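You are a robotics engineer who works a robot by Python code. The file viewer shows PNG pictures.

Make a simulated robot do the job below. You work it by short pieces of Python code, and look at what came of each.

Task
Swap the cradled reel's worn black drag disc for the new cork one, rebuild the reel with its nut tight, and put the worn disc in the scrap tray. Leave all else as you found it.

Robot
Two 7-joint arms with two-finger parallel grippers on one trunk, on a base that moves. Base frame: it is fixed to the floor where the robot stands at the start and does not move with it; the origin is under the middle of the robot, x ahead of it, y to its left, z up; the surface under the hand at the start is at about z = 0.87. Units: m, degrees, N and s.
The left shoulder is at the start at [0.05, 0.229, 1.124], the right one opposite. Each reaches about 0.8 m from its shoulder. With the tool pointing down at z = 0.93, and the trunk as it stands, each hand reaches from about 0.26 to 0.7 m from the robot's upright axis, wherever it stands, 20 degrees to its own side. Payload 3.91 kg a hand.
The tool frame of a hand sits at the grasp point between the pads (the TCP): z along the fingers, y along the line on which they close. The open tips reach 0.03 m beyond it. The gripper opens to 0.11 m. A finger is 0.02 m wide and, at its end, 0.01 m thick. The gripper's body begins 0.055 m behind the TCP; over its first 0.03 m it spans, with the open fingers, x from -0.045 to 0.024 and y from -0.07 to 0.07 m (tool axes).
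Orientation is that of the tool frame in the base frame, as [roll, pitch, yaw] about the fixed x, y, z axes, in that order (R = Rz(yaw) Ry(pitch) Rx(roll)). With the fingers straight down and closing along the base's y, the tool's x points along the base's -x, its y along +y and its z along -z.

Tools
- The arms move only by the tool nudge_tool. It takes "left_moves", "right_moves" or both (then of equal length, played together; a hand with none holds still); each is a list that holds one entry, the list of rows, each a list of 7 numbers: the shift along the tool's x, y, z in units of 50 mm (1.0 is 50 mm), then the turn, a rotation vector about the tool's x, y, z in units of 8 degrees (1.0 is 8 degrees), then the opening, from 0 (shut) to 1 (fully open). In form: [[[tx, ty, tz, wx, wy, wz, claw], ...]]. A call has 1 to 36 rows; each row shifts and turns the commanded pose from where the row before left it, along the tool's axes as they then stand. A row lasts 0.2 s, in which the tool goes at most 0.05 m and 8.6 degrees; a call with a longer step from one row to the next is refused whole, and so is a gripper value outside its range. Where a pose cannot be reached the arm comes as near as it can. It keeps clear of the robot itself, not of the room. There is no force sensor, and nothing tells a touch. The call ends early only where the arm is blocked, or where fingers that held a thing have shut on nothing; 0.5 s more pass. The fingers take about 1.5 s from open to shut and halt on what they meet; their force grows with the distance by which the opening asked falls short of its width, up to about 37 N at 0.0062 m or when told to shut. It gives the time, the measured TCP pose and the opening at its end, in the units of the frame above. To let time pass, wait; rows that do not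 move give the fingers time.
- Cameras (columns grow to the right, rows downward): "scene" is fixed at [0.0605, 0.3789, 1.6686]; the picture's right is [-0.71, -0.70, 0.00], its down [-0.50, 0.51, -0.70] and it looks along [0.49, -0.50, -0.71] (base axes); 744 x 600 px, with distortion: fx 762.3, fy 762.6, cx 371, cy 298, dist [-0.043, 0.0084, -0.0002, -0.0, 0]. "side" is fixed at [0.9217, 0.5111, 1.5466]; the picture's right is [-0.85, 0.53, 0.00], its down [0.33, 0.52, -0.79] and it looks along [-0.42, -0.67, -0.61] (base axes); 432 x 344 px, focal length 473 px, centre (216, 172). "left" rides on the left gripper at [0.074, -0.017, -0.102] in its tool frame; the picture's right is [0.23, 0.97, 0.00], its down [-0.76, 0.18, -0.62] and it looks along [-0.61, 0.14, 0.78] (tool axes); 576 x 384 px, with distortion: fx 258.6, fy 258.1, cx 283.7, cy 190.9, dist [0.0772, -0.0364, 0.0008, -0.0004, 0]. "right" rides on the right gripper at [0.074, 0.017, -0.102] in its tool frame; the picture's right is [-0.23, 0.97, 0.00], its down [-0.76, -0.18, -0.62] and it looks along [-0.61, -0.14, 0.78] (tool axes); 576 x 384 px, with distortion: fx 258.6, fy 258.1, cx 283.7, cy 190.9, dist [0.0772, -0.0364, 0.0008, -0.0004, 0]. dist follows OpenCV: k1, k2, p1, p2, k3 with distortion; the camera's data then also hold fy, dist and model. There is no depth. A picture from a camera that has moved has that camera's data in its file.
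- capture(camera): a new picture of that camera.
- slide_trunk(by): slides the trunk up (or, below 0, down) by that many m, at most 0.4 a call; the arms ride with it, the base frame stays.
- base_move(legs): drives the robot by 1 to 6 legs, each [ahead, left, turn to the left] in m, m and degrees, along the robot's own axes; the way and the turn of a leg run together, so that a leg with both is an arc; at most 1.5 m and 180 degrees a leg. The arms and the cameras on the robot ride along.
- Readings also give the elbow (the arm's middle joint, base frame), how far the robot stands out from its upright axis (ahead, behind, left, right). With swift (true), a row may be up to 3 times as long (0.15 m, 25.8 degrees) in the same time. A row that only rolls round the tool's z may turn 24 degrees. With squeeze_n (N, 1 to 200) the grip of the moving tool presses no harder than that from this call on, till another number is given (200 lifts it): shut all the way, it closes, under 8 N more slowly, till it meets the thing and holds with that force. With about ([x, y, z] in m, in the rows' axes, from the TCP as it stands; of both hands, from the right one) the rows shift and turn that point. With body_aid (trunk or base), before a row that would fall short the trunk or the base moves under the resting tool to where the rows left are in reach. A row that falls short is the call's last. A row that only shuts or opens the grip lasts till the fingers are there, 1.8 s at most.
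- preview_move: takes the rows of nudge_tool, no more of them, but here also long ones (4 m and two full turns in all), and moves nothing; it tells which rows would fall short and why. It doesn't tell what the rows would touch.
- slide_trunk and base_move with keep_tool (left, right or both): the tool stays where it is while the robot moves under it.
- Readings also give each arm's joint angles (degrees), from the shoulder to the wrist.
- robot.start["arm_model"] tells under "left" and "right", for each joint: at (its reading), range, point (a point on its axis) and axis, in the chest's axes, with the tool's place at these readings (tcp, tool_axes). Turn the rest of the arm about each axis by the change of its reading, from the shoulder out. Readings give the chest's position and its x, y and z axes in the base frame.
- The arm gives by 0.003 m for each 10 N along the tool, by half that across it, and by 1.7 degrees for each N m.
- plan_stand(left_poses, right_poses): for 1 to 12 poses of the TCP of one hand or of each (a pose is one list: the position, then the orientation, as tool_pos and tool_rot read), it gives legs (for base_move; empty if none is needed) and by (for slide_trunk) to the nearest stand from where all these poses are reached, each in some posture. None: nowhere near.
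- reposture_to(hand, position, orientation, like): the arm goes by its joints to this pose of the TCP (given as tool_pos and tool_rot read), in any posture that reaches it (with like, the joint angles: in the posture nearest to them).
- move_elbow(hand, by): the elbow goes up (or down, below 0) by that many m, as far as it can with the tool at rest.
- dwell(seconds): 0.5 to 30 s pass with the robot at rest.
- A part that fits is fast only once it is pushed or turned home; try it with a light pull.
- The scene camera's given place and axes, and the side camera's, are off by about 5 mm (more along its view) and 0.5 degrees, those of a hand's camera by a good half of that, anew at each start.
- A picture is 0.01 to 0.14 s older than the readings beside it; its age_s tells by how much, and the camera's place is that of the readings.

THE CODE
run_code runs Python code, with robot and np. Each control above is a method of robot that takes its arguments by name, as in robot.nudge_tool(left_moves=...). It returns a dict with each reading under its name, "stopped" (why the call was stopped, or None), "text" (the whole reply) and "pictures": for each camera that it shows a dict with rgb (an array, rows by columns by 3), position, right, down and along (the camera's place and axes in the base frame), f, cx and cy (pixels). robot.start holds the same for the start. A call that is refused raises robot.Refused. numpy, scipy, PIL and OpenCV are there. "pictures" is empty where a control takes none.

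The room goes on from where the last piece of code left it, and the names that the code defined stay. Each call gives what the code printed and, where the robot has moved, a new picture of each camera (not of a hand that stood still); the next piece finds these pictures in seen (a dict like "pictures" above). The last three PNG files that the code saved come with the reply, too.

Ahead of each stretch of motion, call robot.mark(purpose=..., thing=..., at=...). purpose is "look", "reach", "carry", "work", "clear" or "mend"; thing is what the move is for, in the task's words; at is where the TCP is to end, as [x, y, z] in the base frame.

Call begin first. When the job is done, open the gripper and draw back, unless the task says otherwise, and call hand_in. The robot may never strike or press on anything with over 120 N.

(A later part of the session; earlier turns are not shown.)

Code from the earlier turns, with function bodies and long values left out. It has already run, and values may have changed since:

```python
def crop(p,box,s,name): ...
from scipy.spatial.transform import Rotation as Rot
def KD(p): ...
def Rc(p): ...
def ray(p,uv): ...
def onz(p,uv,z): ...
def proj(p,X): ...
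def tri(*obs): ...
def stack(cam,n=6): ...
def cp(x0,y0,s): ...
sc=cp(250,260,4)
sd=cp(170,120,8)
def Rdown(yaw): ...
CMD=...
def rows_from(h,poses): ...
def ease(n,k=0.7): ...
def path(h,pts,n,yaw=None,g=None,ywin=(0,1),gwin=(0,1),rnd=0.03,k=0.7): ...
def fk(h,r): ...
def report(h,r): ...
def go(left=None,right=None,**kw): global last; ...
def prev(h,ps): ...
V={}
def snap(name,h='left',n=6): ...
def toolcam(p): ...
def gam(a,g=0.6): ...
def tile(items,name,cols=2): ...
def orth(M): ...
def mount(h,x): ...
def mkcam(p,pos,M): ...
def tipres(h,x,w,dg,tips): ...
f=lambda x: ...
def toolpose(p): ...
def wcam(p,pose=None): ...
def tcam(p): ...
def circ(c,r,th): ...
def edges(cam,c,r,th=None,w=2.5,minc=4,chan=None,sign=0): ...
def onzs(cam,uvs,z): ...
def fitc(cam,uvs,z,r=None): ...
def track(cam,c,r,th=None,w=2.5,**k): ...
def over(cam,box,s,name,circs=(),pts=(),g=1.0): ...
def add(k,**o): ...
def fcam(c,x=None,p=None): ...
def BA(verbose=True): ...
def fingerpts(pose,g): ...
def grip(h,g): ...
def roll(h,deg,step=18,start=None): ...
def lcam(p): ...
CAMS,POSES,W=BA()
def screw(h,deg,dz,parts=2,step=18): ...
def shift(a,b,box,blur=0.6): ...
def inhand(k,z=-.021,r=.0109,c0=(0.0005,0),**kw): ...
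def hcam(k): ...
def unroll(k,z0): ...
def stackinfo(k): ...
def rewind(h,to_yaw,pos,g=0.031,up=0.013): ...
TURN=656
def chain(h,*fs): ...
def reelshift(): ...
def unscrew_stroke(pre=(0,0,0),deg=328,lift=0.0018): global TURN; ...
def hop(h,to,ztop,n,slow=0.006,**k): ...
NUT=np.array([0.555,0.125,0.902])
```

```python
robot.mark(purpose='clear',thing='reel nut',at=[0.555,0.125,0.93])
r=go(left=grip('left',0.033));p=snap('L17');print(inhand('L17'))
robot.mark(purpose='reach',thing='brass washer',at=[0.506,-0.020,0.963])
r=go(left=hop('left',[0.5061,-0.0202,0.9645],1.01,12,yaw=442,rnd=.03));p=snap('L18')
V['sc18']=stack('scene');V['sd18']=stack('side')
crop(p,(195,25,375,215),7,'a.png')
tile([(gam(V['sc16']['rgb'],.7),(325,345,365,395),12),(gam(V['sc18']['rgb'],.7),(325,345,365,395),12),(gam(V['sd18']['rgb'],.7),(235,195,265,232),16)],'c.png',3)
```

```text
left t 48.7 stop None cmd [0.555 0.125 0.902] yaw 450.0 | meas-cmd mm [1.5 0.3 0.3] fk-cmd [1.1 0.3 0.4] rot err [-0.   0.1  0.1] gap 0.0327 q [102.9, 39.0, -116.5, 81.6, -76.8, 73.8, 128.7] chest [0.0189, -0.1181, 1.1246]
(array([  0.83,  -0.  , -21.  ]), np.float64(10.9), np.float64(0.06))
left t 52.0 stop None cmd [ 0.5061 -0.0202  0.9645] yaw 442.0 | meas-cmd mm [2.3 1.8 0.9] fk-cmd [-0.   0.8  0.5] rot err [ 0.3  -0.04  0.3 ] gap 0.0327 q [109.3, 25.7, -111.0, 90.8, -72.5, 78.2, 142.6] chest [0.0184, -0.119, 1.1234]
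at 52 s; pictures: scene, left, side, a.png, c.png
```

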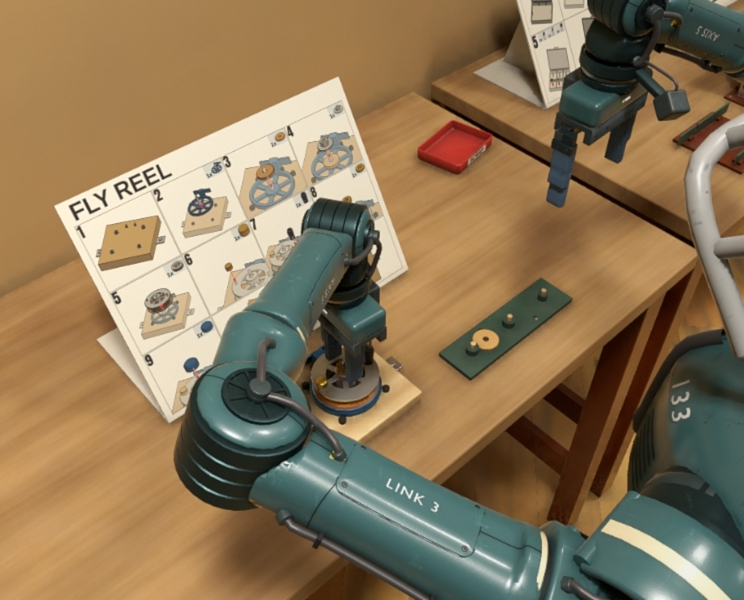

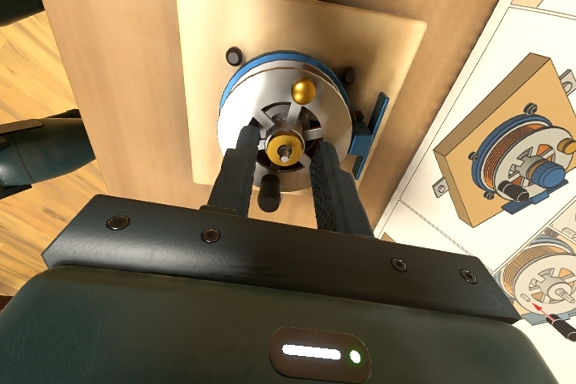

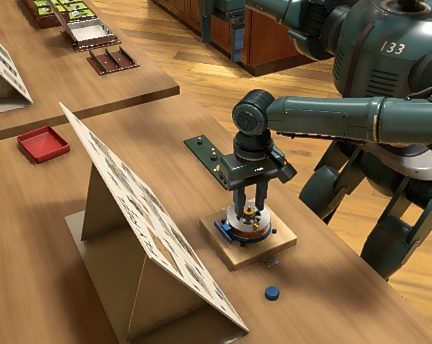

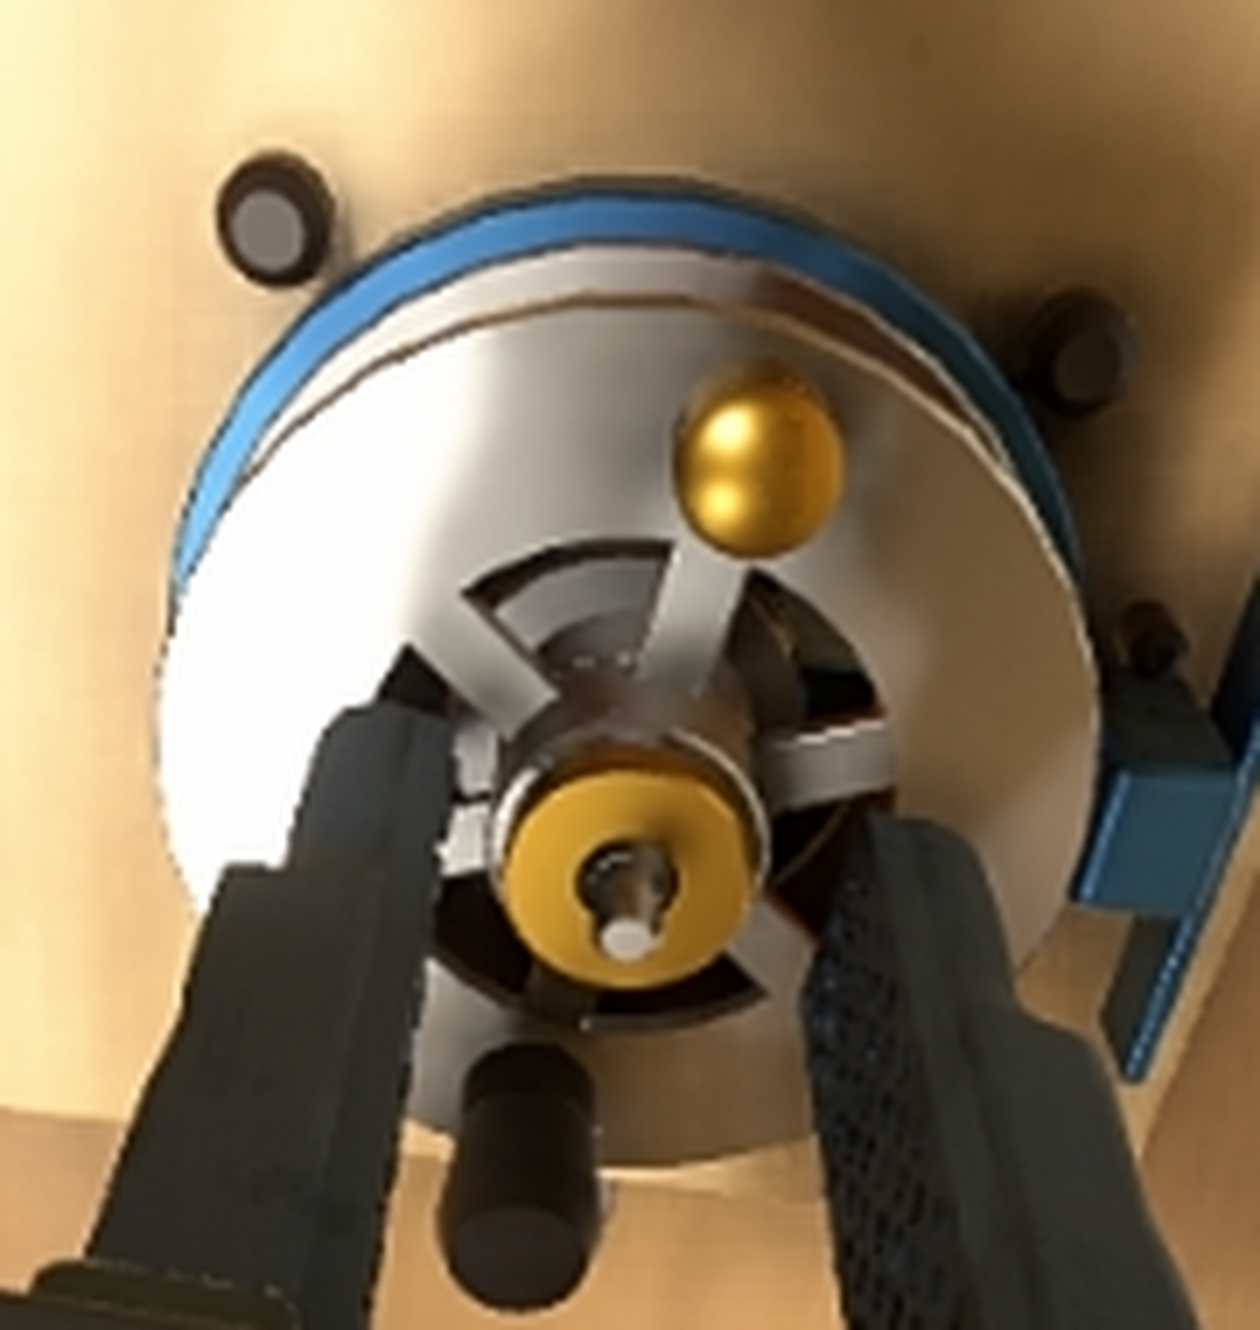

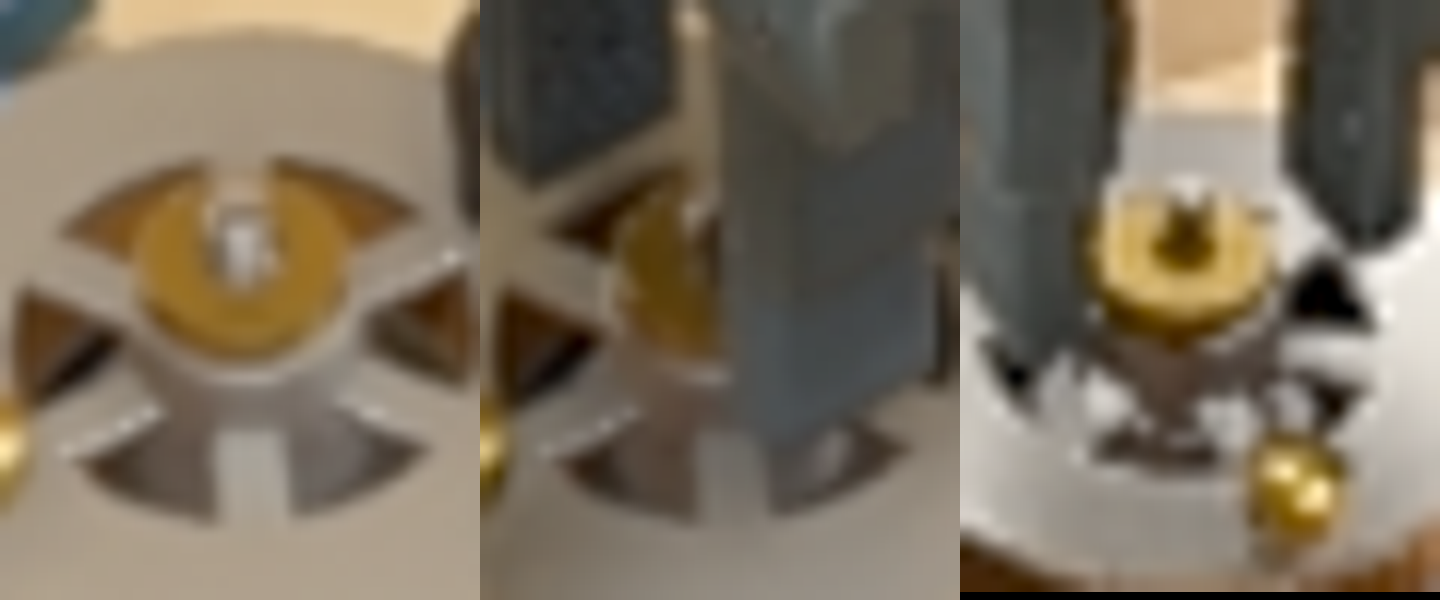

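```python
q=cp(195,25,7);c=hcam('L18')
def ringpose(k,z0,r0=0.04584):
    c=hcam(k);z=z0;cen=np.array([0.0008,0.0003,z0])
    for i in range(4):
        b=track(c,np.r_[cen[:2],z],r0,w=3,th=np.arange(115,275,2),chan=(1,0,-1));o=c['position'];cen=o+(b[0]-o)*r0/b[1];z=cen[2]
    return cen
for k in('L2','L3','L7','L11','L13','L14','L15','L18'):
    tz=toolpose(V[k])[0][2];cen=ringpose(k,0.897-tz);print(k,cen*1e3,'ring z',round(tz+cen[2],4))
for z in(-.027,-.029,-.031):
    b=track(c,fitc(c,[q(505,880),q(630,768),q(755,880),q(630,987)],z)[0],.011,w=1.5);h_=track(c,b[0],.0044,w=1.5);print('washer top',b[0]*1e3,b[1]*1e3,'hole',h_[0]*1e3,h_[1]*1e3)
for z in(-.031,-.033,-.035):
    b=fitc(c,[q(492,850),q(520,775),q(630,726),q(720,755),q(770,850),q(755,900)],z);print('hub top',b[0]*1e3,b[1]*1e3)
    b=fitc(c,[q(510,830),q(545,775),q(630,743),q(720,775),q(755,835)],z,.011);print('washer bottom',b[0]*1e3,b[1]*1e3)
for z in(-.018,-.020,-.022): print('tip',onz(c,q(625,938),z)*1e3)
for z in(-.043,-.045): print('window',inhand('L18',z,.0248,minc=6),'spool',inhand('L18',z,.0425))
print(toolpose(V['L18']))
```

```text
L2 [ -2.0711   0.0468 -85.9889] ring z 0.8972
L3 [  1.5738   0.3353 -70.778 ] ring z 0.8968
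L7 [ -0.0902  -0.5203 -72.1843] ring z 0.8978
L11 [  0.428    0.3895 -70.8474] ring z 0.8963
L13 [  2.403    0.8012 -73.714 ] ring z 0.8967
L14 [  0.5442  -0.0223 -75.1873] ring z 0.899
L15 [  0.8081   0.1359 -77.9878] ring z 0.8996
L18 [  2.0265  -0.3358 -66.4783] ring z 0.8988
washer top [ -0.0801  -0.9753 -27.    ] 10.26485053384234 hole [ -0.1508  -0.9399 -27.    ] 4.285497146895377
washer top [  1.0264  -0.728  -29.    ] 10.413870049752735 hole [  0.9545  -0.6841 -29.    ] 4.350345596963552
washer top [  2.1357  -0.4808 -31.    ] 10.558525426092732 hole [  2.0489  -0.4279 -31.    ] 4.413300098274401
hub top [ -0.7007  -0.8235 -31.    ] 11.730748677553283
washer bottom [  0.1123  -0.4386 -31.    ] 11.0
hub top [  0.3604  -0.5757 -33.    ] 11.90128456123933
washer bottom [  0.9958  -0.2529 -33.    ] 11.0
hub top [  1.4215  -0.3279 -35.    ] 12.071797667390243
washer bottom [  1.8736  -0.0678 -35.    ] 11.0
tip [ -0.3014  -1.1587 -18.    ]
tip [  0.8769  -0.8901 -20.    ]
tip [  2.0553  -0.6216 -22.    ]
window (array([  1.27,  -0.69, -43.  ]), np.float64(24.47), np.float64(0.1)) spool (array([  0.63,  -0.73, -43.  ]), np.float64(42.0), np.float64(0.17))
window (array([  0.53,  -0.42, -45.  ]), np.float64(24.33), np.float64(0.2)) spool (array([  1.64,  -0.51, -45.  ]), np.float64(42.57), np.float64(0.16))
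(array([ 0.5071, -0.0192,  0.9653]), array([[ 0.1351,  0.9908,  0.0004],
       [ 0.9908, -0.1351,  0.0042],
       [ 0.0042, -0.0002, -1.    ]]))
at 52 s; pictures: none, as the robot has not moved
```

```python
def l2w(v,h='left'): return Rot.from_euler('z',CMD[h]['yaw']-180,degrees=True).apply(np.array(v,float))
t=CMD['left']['p']+l2w([.0013,-.0006,-.0028])
r=go(left=chain('left',lambda:path('left',[t],2,g=.029),lambda:grip('left',0)));p=snap('L19')
print(ringpose('L19',-.064)*1e3,inhand('L19',-.027,.0105,c0=(0,0),w=2.5),inhand('L19',-.042,.0425))
crop(p,(235,100,335,200),10,'a.png')
```

```text
left t 53.1 stop None cmd [ 0.5053 -0.0214  0.9617] yaw 442.0 | meas-cmd mm [2.2 0.6 0.8] fk-cmd [ 0.9 -0.3  0.9] rot err [ 0.3  -0.04  0.3 ] gap 0.0206 q [109.0, 25.4, -111.0, 90.7, -72.7, 77.9, 142.8] chest [0.0184, -0.119, 1.1234]
[  0.0436  -0.1771 -63.3654] (array([ -0.66,  -0.18, -27.  ]), np.float64(10.48), np.float64(0.07)) (array([  0.22,  -0.01, -42.  ]), np.float64(42.37), np.float64(0.14))
at 53 s; pictures: scene, left, side, a.png
```

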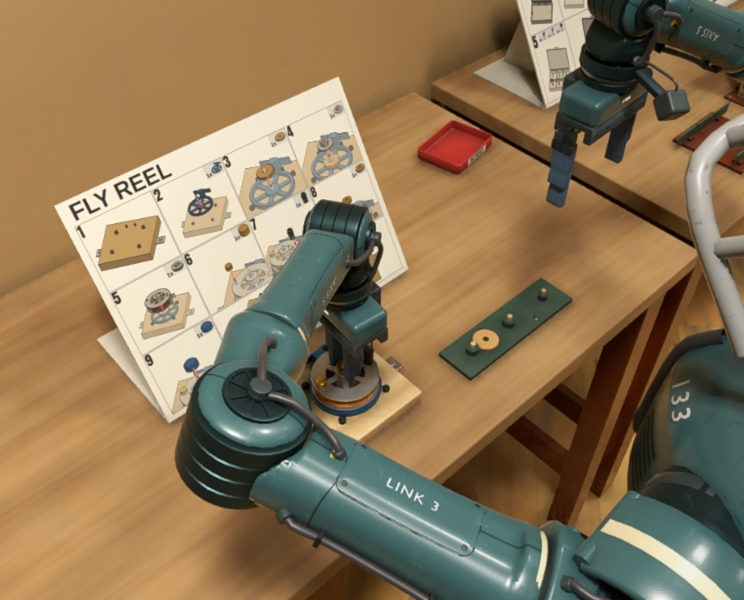

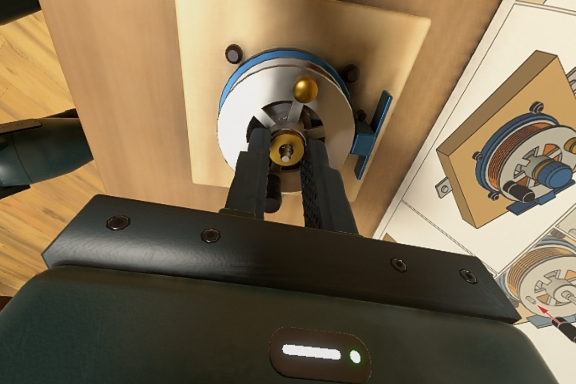

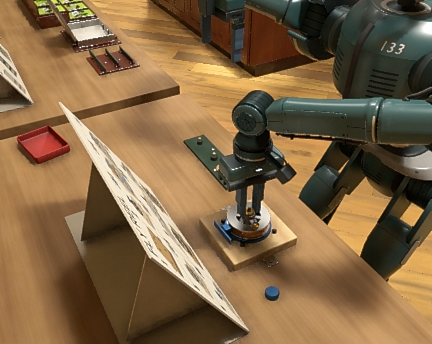

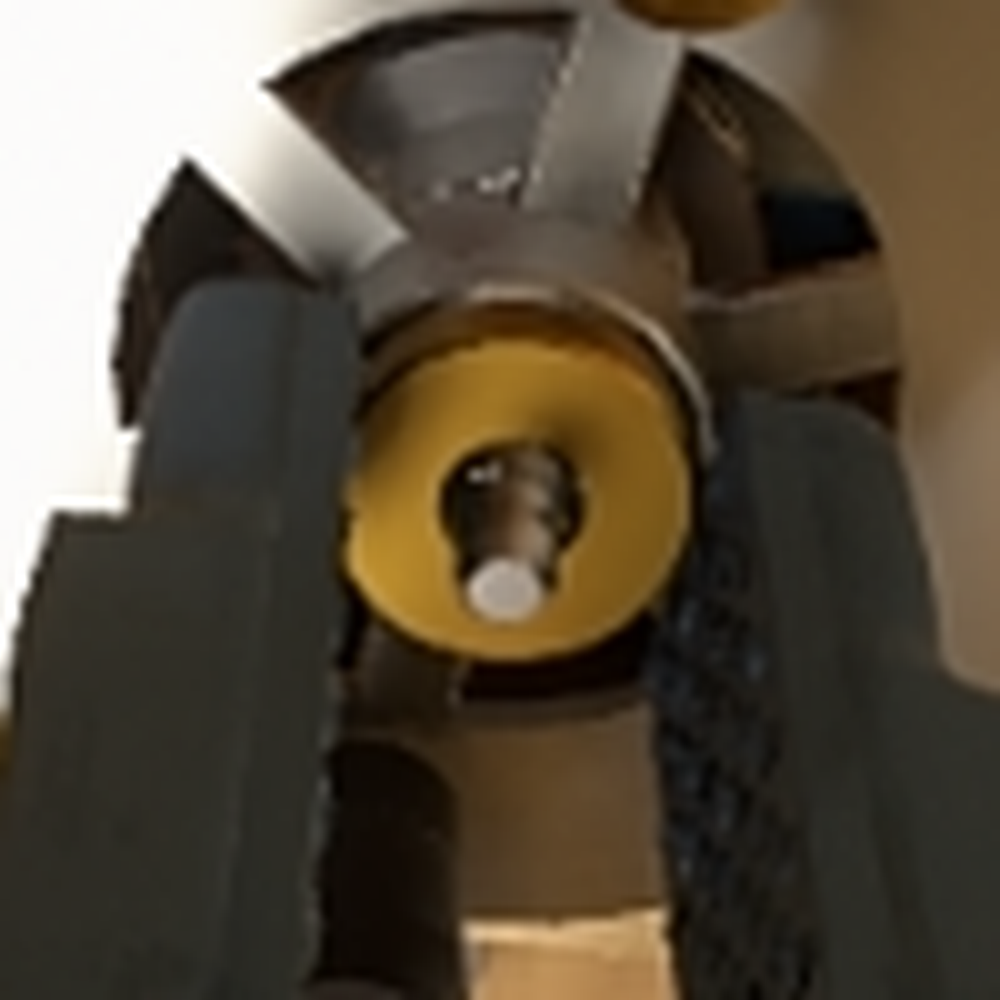

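```python
WASH=np.array([0.49,0.125,0.9013]);WASH_ON=dict(CMD['left'])
robot.mark(purpose='carry',thing='brass washer',at=WASH.tolist())
up=lambda dz,n,h='left',**k:(lambda:path(h,[CMD[h]['p']+[0,0,dz]],n,k=0.2,**k))
r=go(left=chain('left',up(.014,2),lambda:hop('left',WASH,1.01,12,yaw=450,ywin=(.2,.7))));p=snap('L20')
print(inhand('L20',-.027,.0105,c0=(-.0006,0),w=2))
tile([(gam(V['L19']['rgb'],.7),(235,100,335,200),6),(gam(V['L20']['rgb'],.7),(235,100,335,200),6)],'a.png')
```

```text
left t 56.6 stop None cmd [0.49   0.125  0.9013] yaw 450.0 | meas-cmd mm [-1.5  1.4  0.4] fk-cmd [-1.   0.1  1. ] rot err [-0.2  0.1  0.1] gap 0.0206 q [107.2, 48.0, -118.9, 100.5, -81.1, 72.3, 138.6] chest [0.0183, -0.1189, 1.1236]
(array([ -0.76,  -0.09, -27.  ]), np.float64(10.38), np.float64(0.11))
at 57 s; pictures: scene, left, side, a.png
```

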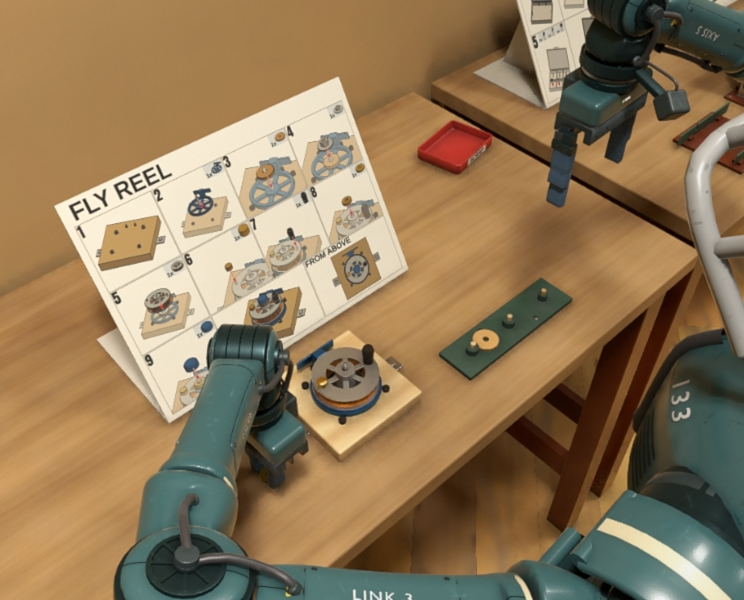

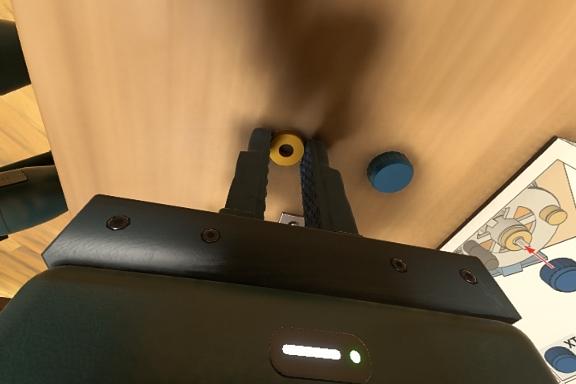

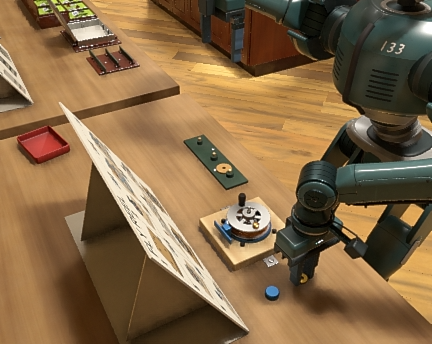

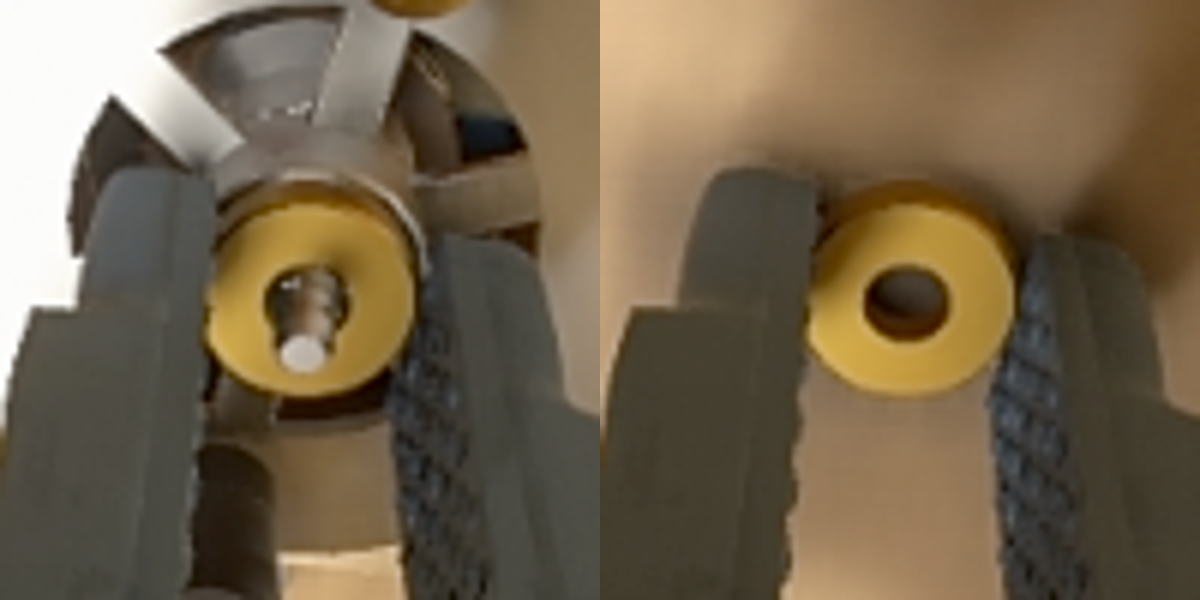

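```python
robot.mark(purpose='clear',thing='brass washer',at=[0.49,0.125,0.93])
r=go(left=grip('left',0.032));p=snap('L21');print(inhand('L21',-.027,.0105,c0=(-.0006,0),w=2))
robot.mark(purpose='reach',thing='spool',at=[0.506,-0.020,0.9525])
r=go(left=hop('left',[0.5053,-0.0212,0.952],1.005,12,yaw=442,rnd=.03));p=snap('L22')
print(ringpose('L22',-.055)*1e3,inhand('L22',-.0215,.012,c0=(0,0),w=2.5),inhand('L22',-.0325,.0425))
crop(p,(195,35,375,215),7,'a.png')
```

```text
left t 57.2 stop None cmd [0.49   0.125  0.9013] yaw 450.0 | meas-cmd mm [-1.5  1.3  0.3] fk-cmd [-1.  -0.   0.9] rot err [-0.2  0.1  0.1] gap 0.0315 q [107.2, 48.0, -118.9, 100.5, -81.1, 72.3, 138.7] chest [0.0184, -0.119, 1.1236]
(array([ -0.73,  -0.09, -27.  ]), np.float64(10.37), np.float64(0.06))
left t 60.3 stop None cmd [ 0.5053 -0.0212  0.952 ] yaw 442.0 | meas-cmd mm [1.9 0.7 0. ] fk-cmd [0.7 0.  0.3] rot err [0.21 0.07 0.3 ] gap 0.0315 q [107.9, 25.4, -111.4, 90.9, -73.7, 77.0, 143.1] chest [0.0185, -0.119, 1.1239]
[  1.1775  -0.0558 -54.4448] (array([ -0.09,  -0.42, -21.5 ]), np.float64(11.82), np.float64(0.11)) (array([  0.65,  -0.18, -32.5 ]), np.float64(42.48), np.float64(0.14))
at 60 s; pictures: scene, left, side, a.png
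```

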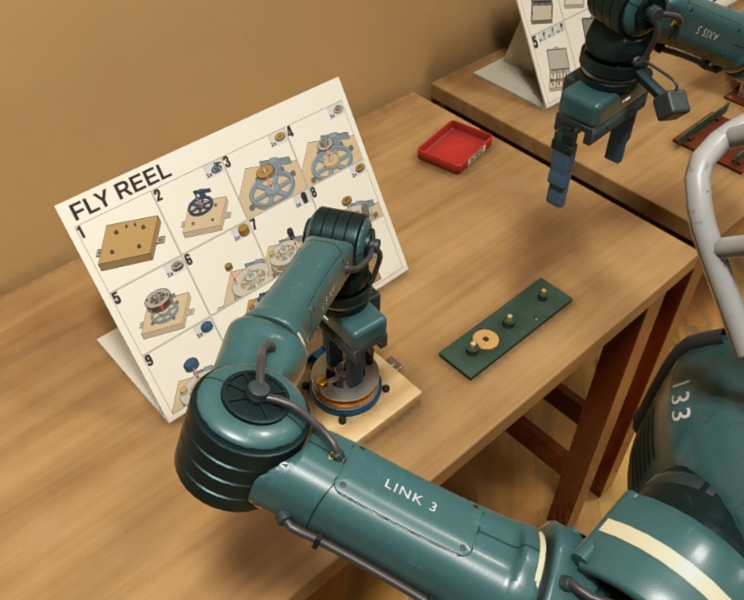

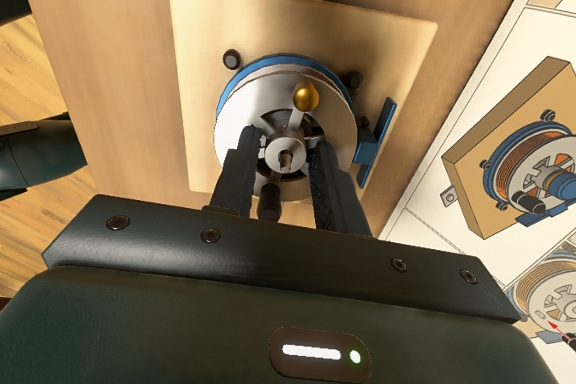

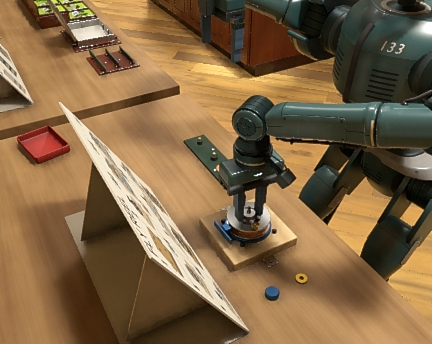

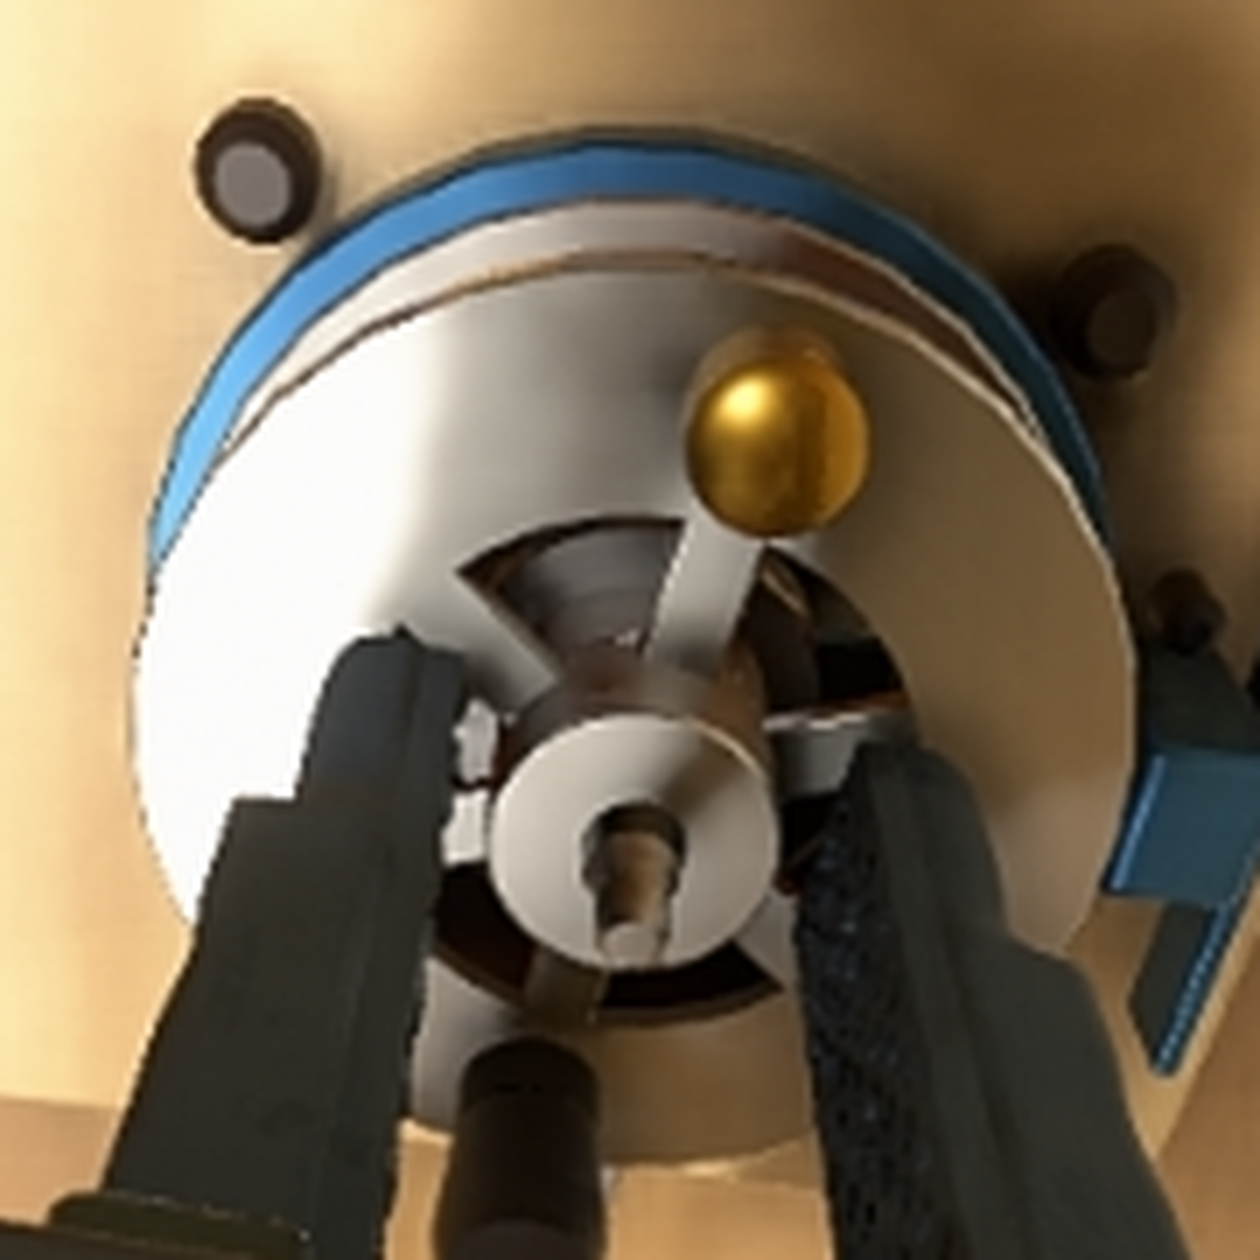

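```python
r=go(left=grip('left',0));p=snap('L23');SPOOL_ON=dict(CMD['left'])
SPOOL=np.array([0.47,0.21,0.925])
robot.mark(purpose='carry',thing='spool',at=SPOOL.tolist())
r=go(left=chain('left',up(.006,2)));p=snap('L24');reelshift()
for k in('L23','L24'): print(ringpose(k,-.058)*1e3,inhand(k,-.0215,.012,c0=(0,0),w=2.5),inhand(k,-.0325,.0425))
tile([(V['L24']['rgb'],(195,15,395,215),2.5),(gam(V['sc']['rgb'],.7),(305,340,395,425),5.5),(gam(V['sd']['rgb'],.7),(210,190,280,255),7)],'c.png',3)
```

```text
left t 61.3 stop None cmd [ 0.5053 -0.0212  0.952 ] yaw 442.0 | meas-cmd mm [1.3 0.7 0.8] fk-cmd [0.8 0.4 1.1] rot err [0.21 0.07 0.3 ] gap 0.0239 q [108.0, 25.4, -111.4, 90.9, -73.7, 77.1, 143.1] chest [0.0184, -0.1189, 1.1239]
left t 62.0 stop None cmd [ 0.5053 -0.0212  0.958 ] yaw 442.0 | meas-cmd mm [ 0.7  1.1 -1.3] fk-cmd [ 0.9  0.2 -0.2] rot err [ 0.2  -0.03  0.3 ] gap 0.0239 q [108.4, 25.5, -111.1, 90.9, -73.4, 77.5, 143.0] chest [0.0184, -0.119, 1.1239]
   scene window (array([-0.04, -2.24]), 0.83)
   scene rim (array([ 0.63, -1.74]), 0.83)
   side foot (array([-0.02, -0.29]), 0.97)
[  0.838   -0.0687 -54.2952] (array([ -0.41,  -0.24, -21.5 ]), np.float64(11.78), np.float64(0.07)) (array([  0.41,   0.21, -32.5 ]), np.float64(42.41), np.float64(0.14))
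[  0.8822  -0.0356 -57.6073] (array([ -0.48,  -0.22, -21.5 ]), np.float64(11.81), np.float64(0.08)) (array([  0.48,   0.33, -32.5 ]), np.float64(42.37), np.float64(0.18))
at 62 s; pictures: scene, left, side, c.png
```

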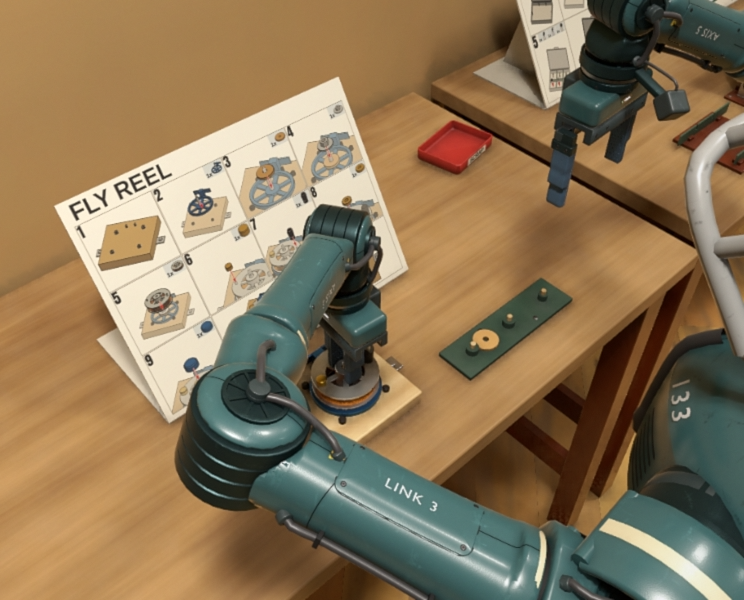

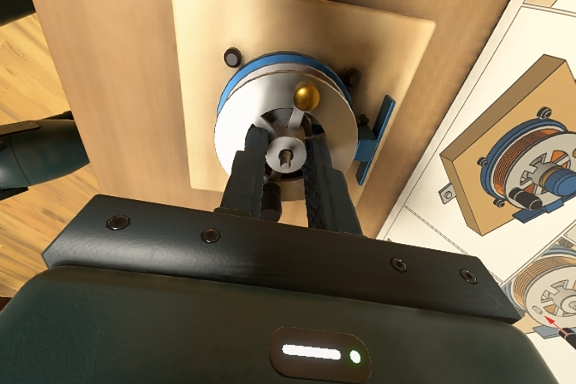

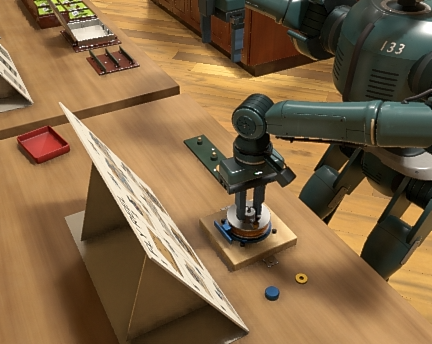

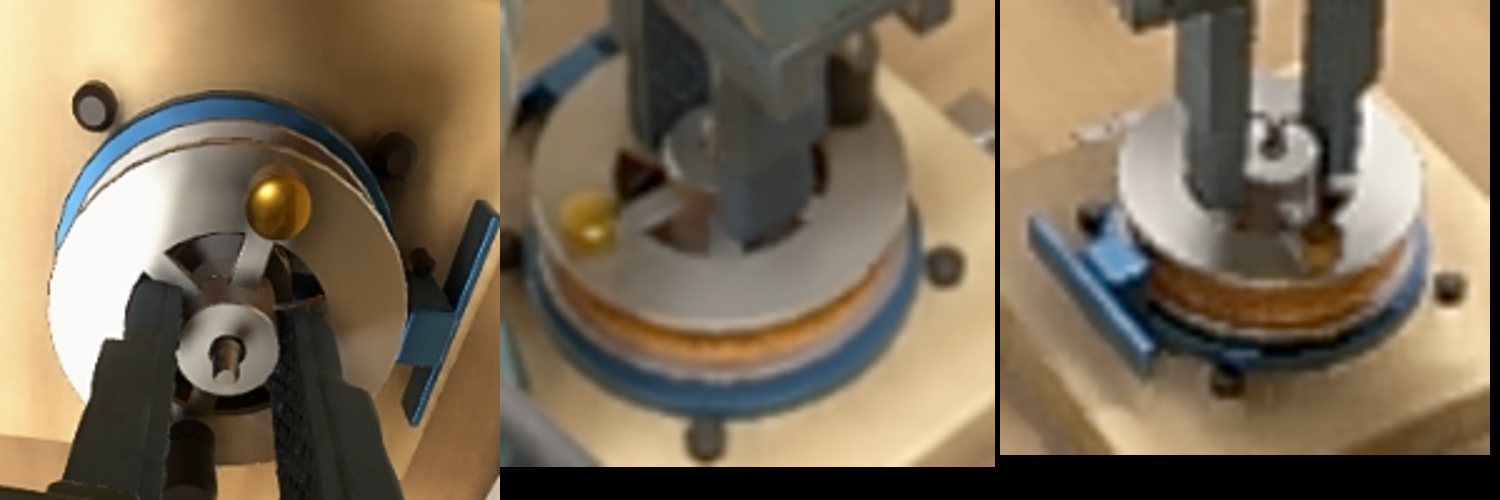

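```python
r=go(left=chain('left',up(.018,5),up(.040,7)));p=snap('L25');reelshift();V['sc25'],V['sd25']=V['sc'],V['sd']
print(inhand('L25',-.0215,.012,c0=(0,0),w=2.5),inhand('L25',-.0325,.0425))
tile([(V['L25']['rgb'],(195,15,395,215),3.5),(gam(V['sc']['rgb'],.7),(295,310,405,430),6),(gam(V['sd']['rgb'],.7),(205,170,290,255),8.2)],'c.png',2)
```

```text
left t 64.8 stop None cmd [ 0.5053 -0.0212  1.016 ] yaw 442.0 | meas-cmd mm [-0.8  1.1  0.9] fk-cmd [-0.4  0.3  1.3] rot err [ 0.2  -0.03  0.3 ] gap 0.0239 q [113.4, 25.7, -107.6, 89.2, -68.9, 84.0, 141.6] chest [0.0184, -0.1189, 1.1239]
   scene window no match
   scene rim (array([0.2 , 0.02]), 0.55)
   side foot (array([-0.21, -0.46]), 0.87)
(array([ -0.46,  -0.21, -21.5 ]), np.float64(11.77), np.float64(0.07)) (array([  0.52,   0.29, -32.5 ]), np.float64(42.35), np.float64(0.19))
at 65 s; pictures: scene, left, side, c.png
```

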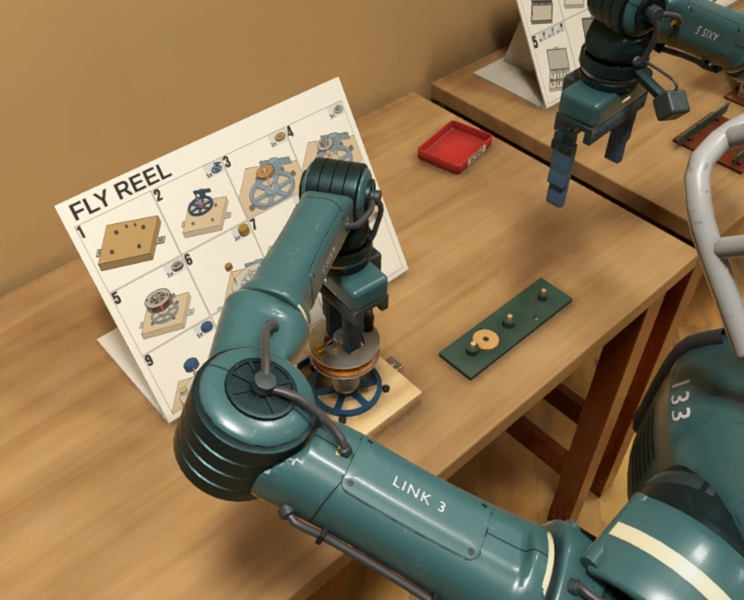

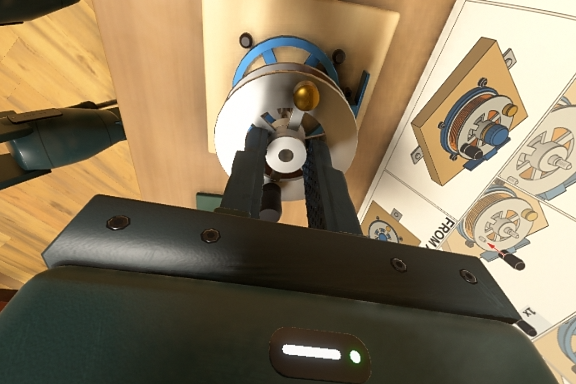

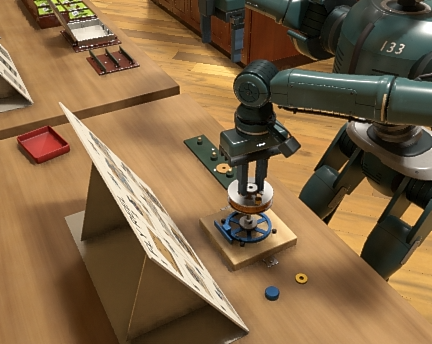

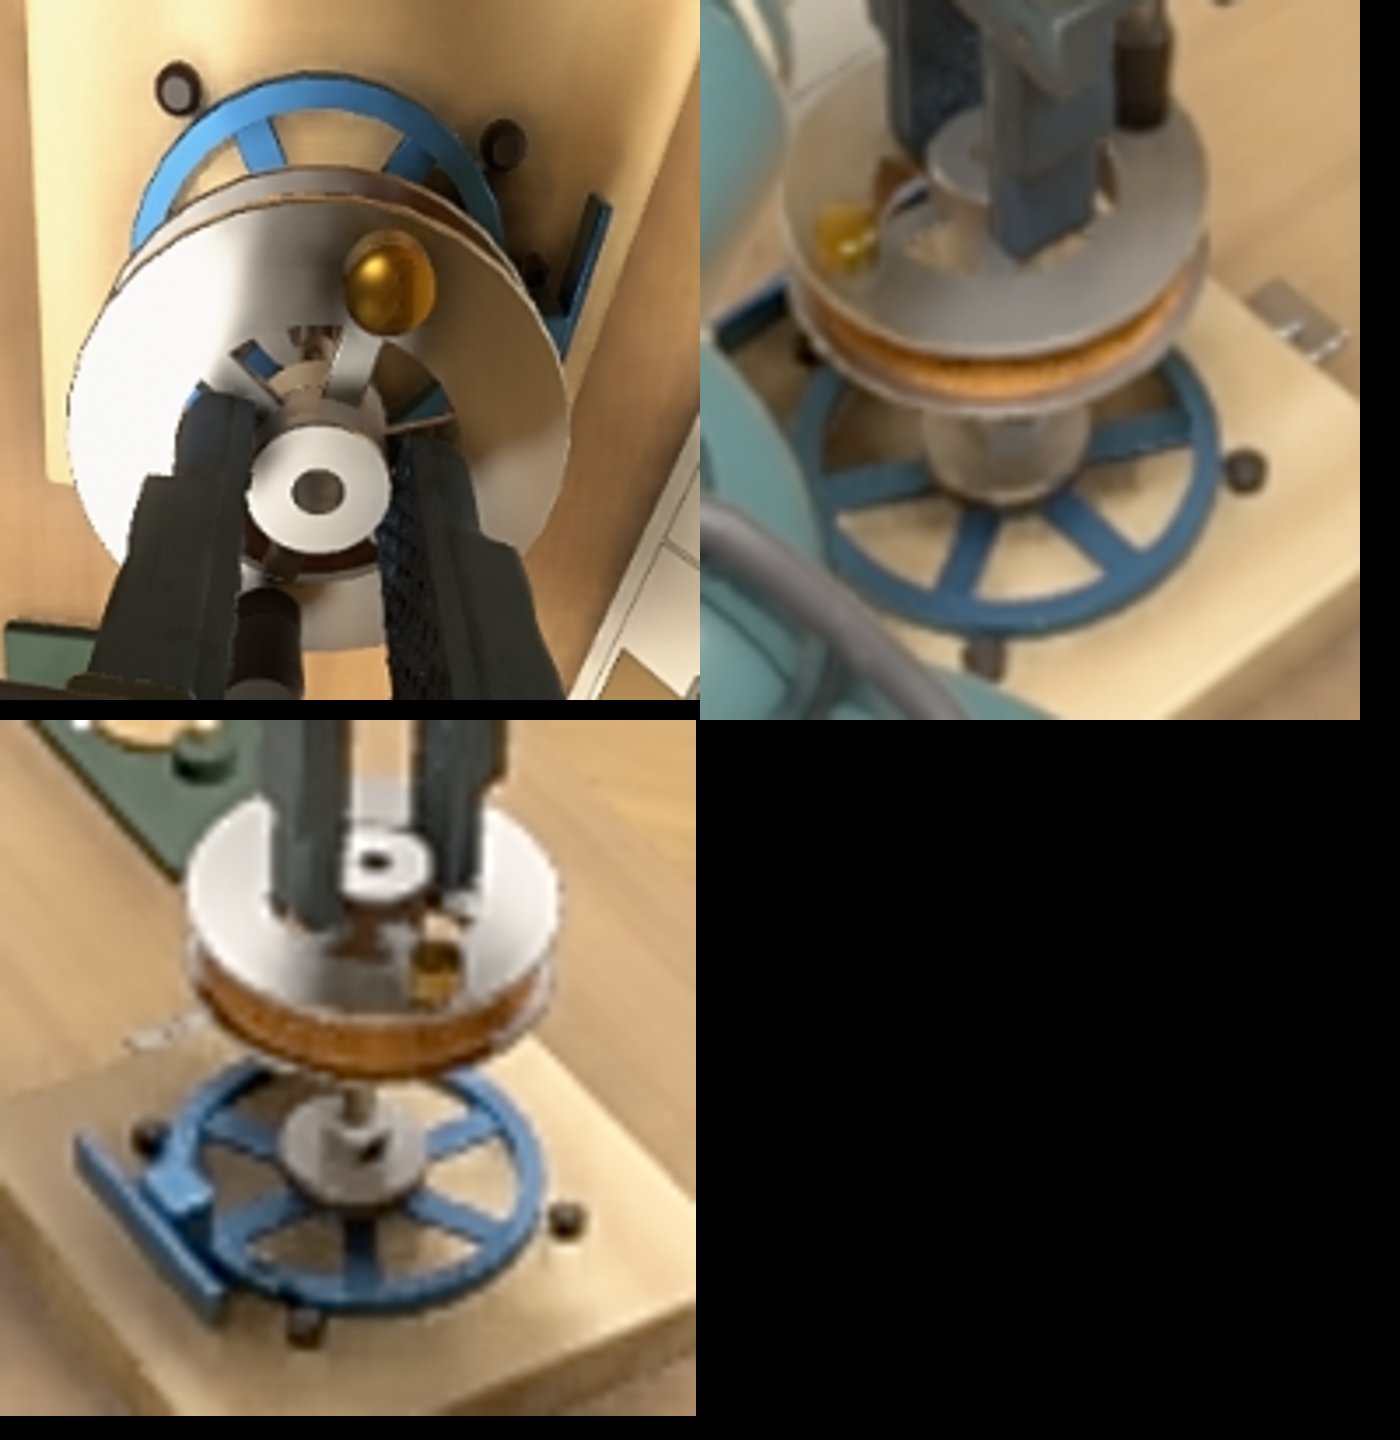

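```python
c=hcam('L25')
over(c,(235,50,335,95),14,'a.png',[(np.array([.0005,.0003,z]),.0424) for z in(-.0325,-.050,-.054)])
t,R=toolpose(V['L25']);ax=t+R@np.array([-.0005,.0003,0])
cs=[(ax+[0,0,z],.0424) for z in(-.0325,-.052)]
over(fcam('scene',p=V['sc25']),(305,320,390,390),14,'b.png',cs,g=.7)
over(fcam('side',p=V['sd25']),(222,175,282,225),20,'c.png',cs,g=.7)
```

```text
at 65 s; pictures: a.png, b.png, c.png
```

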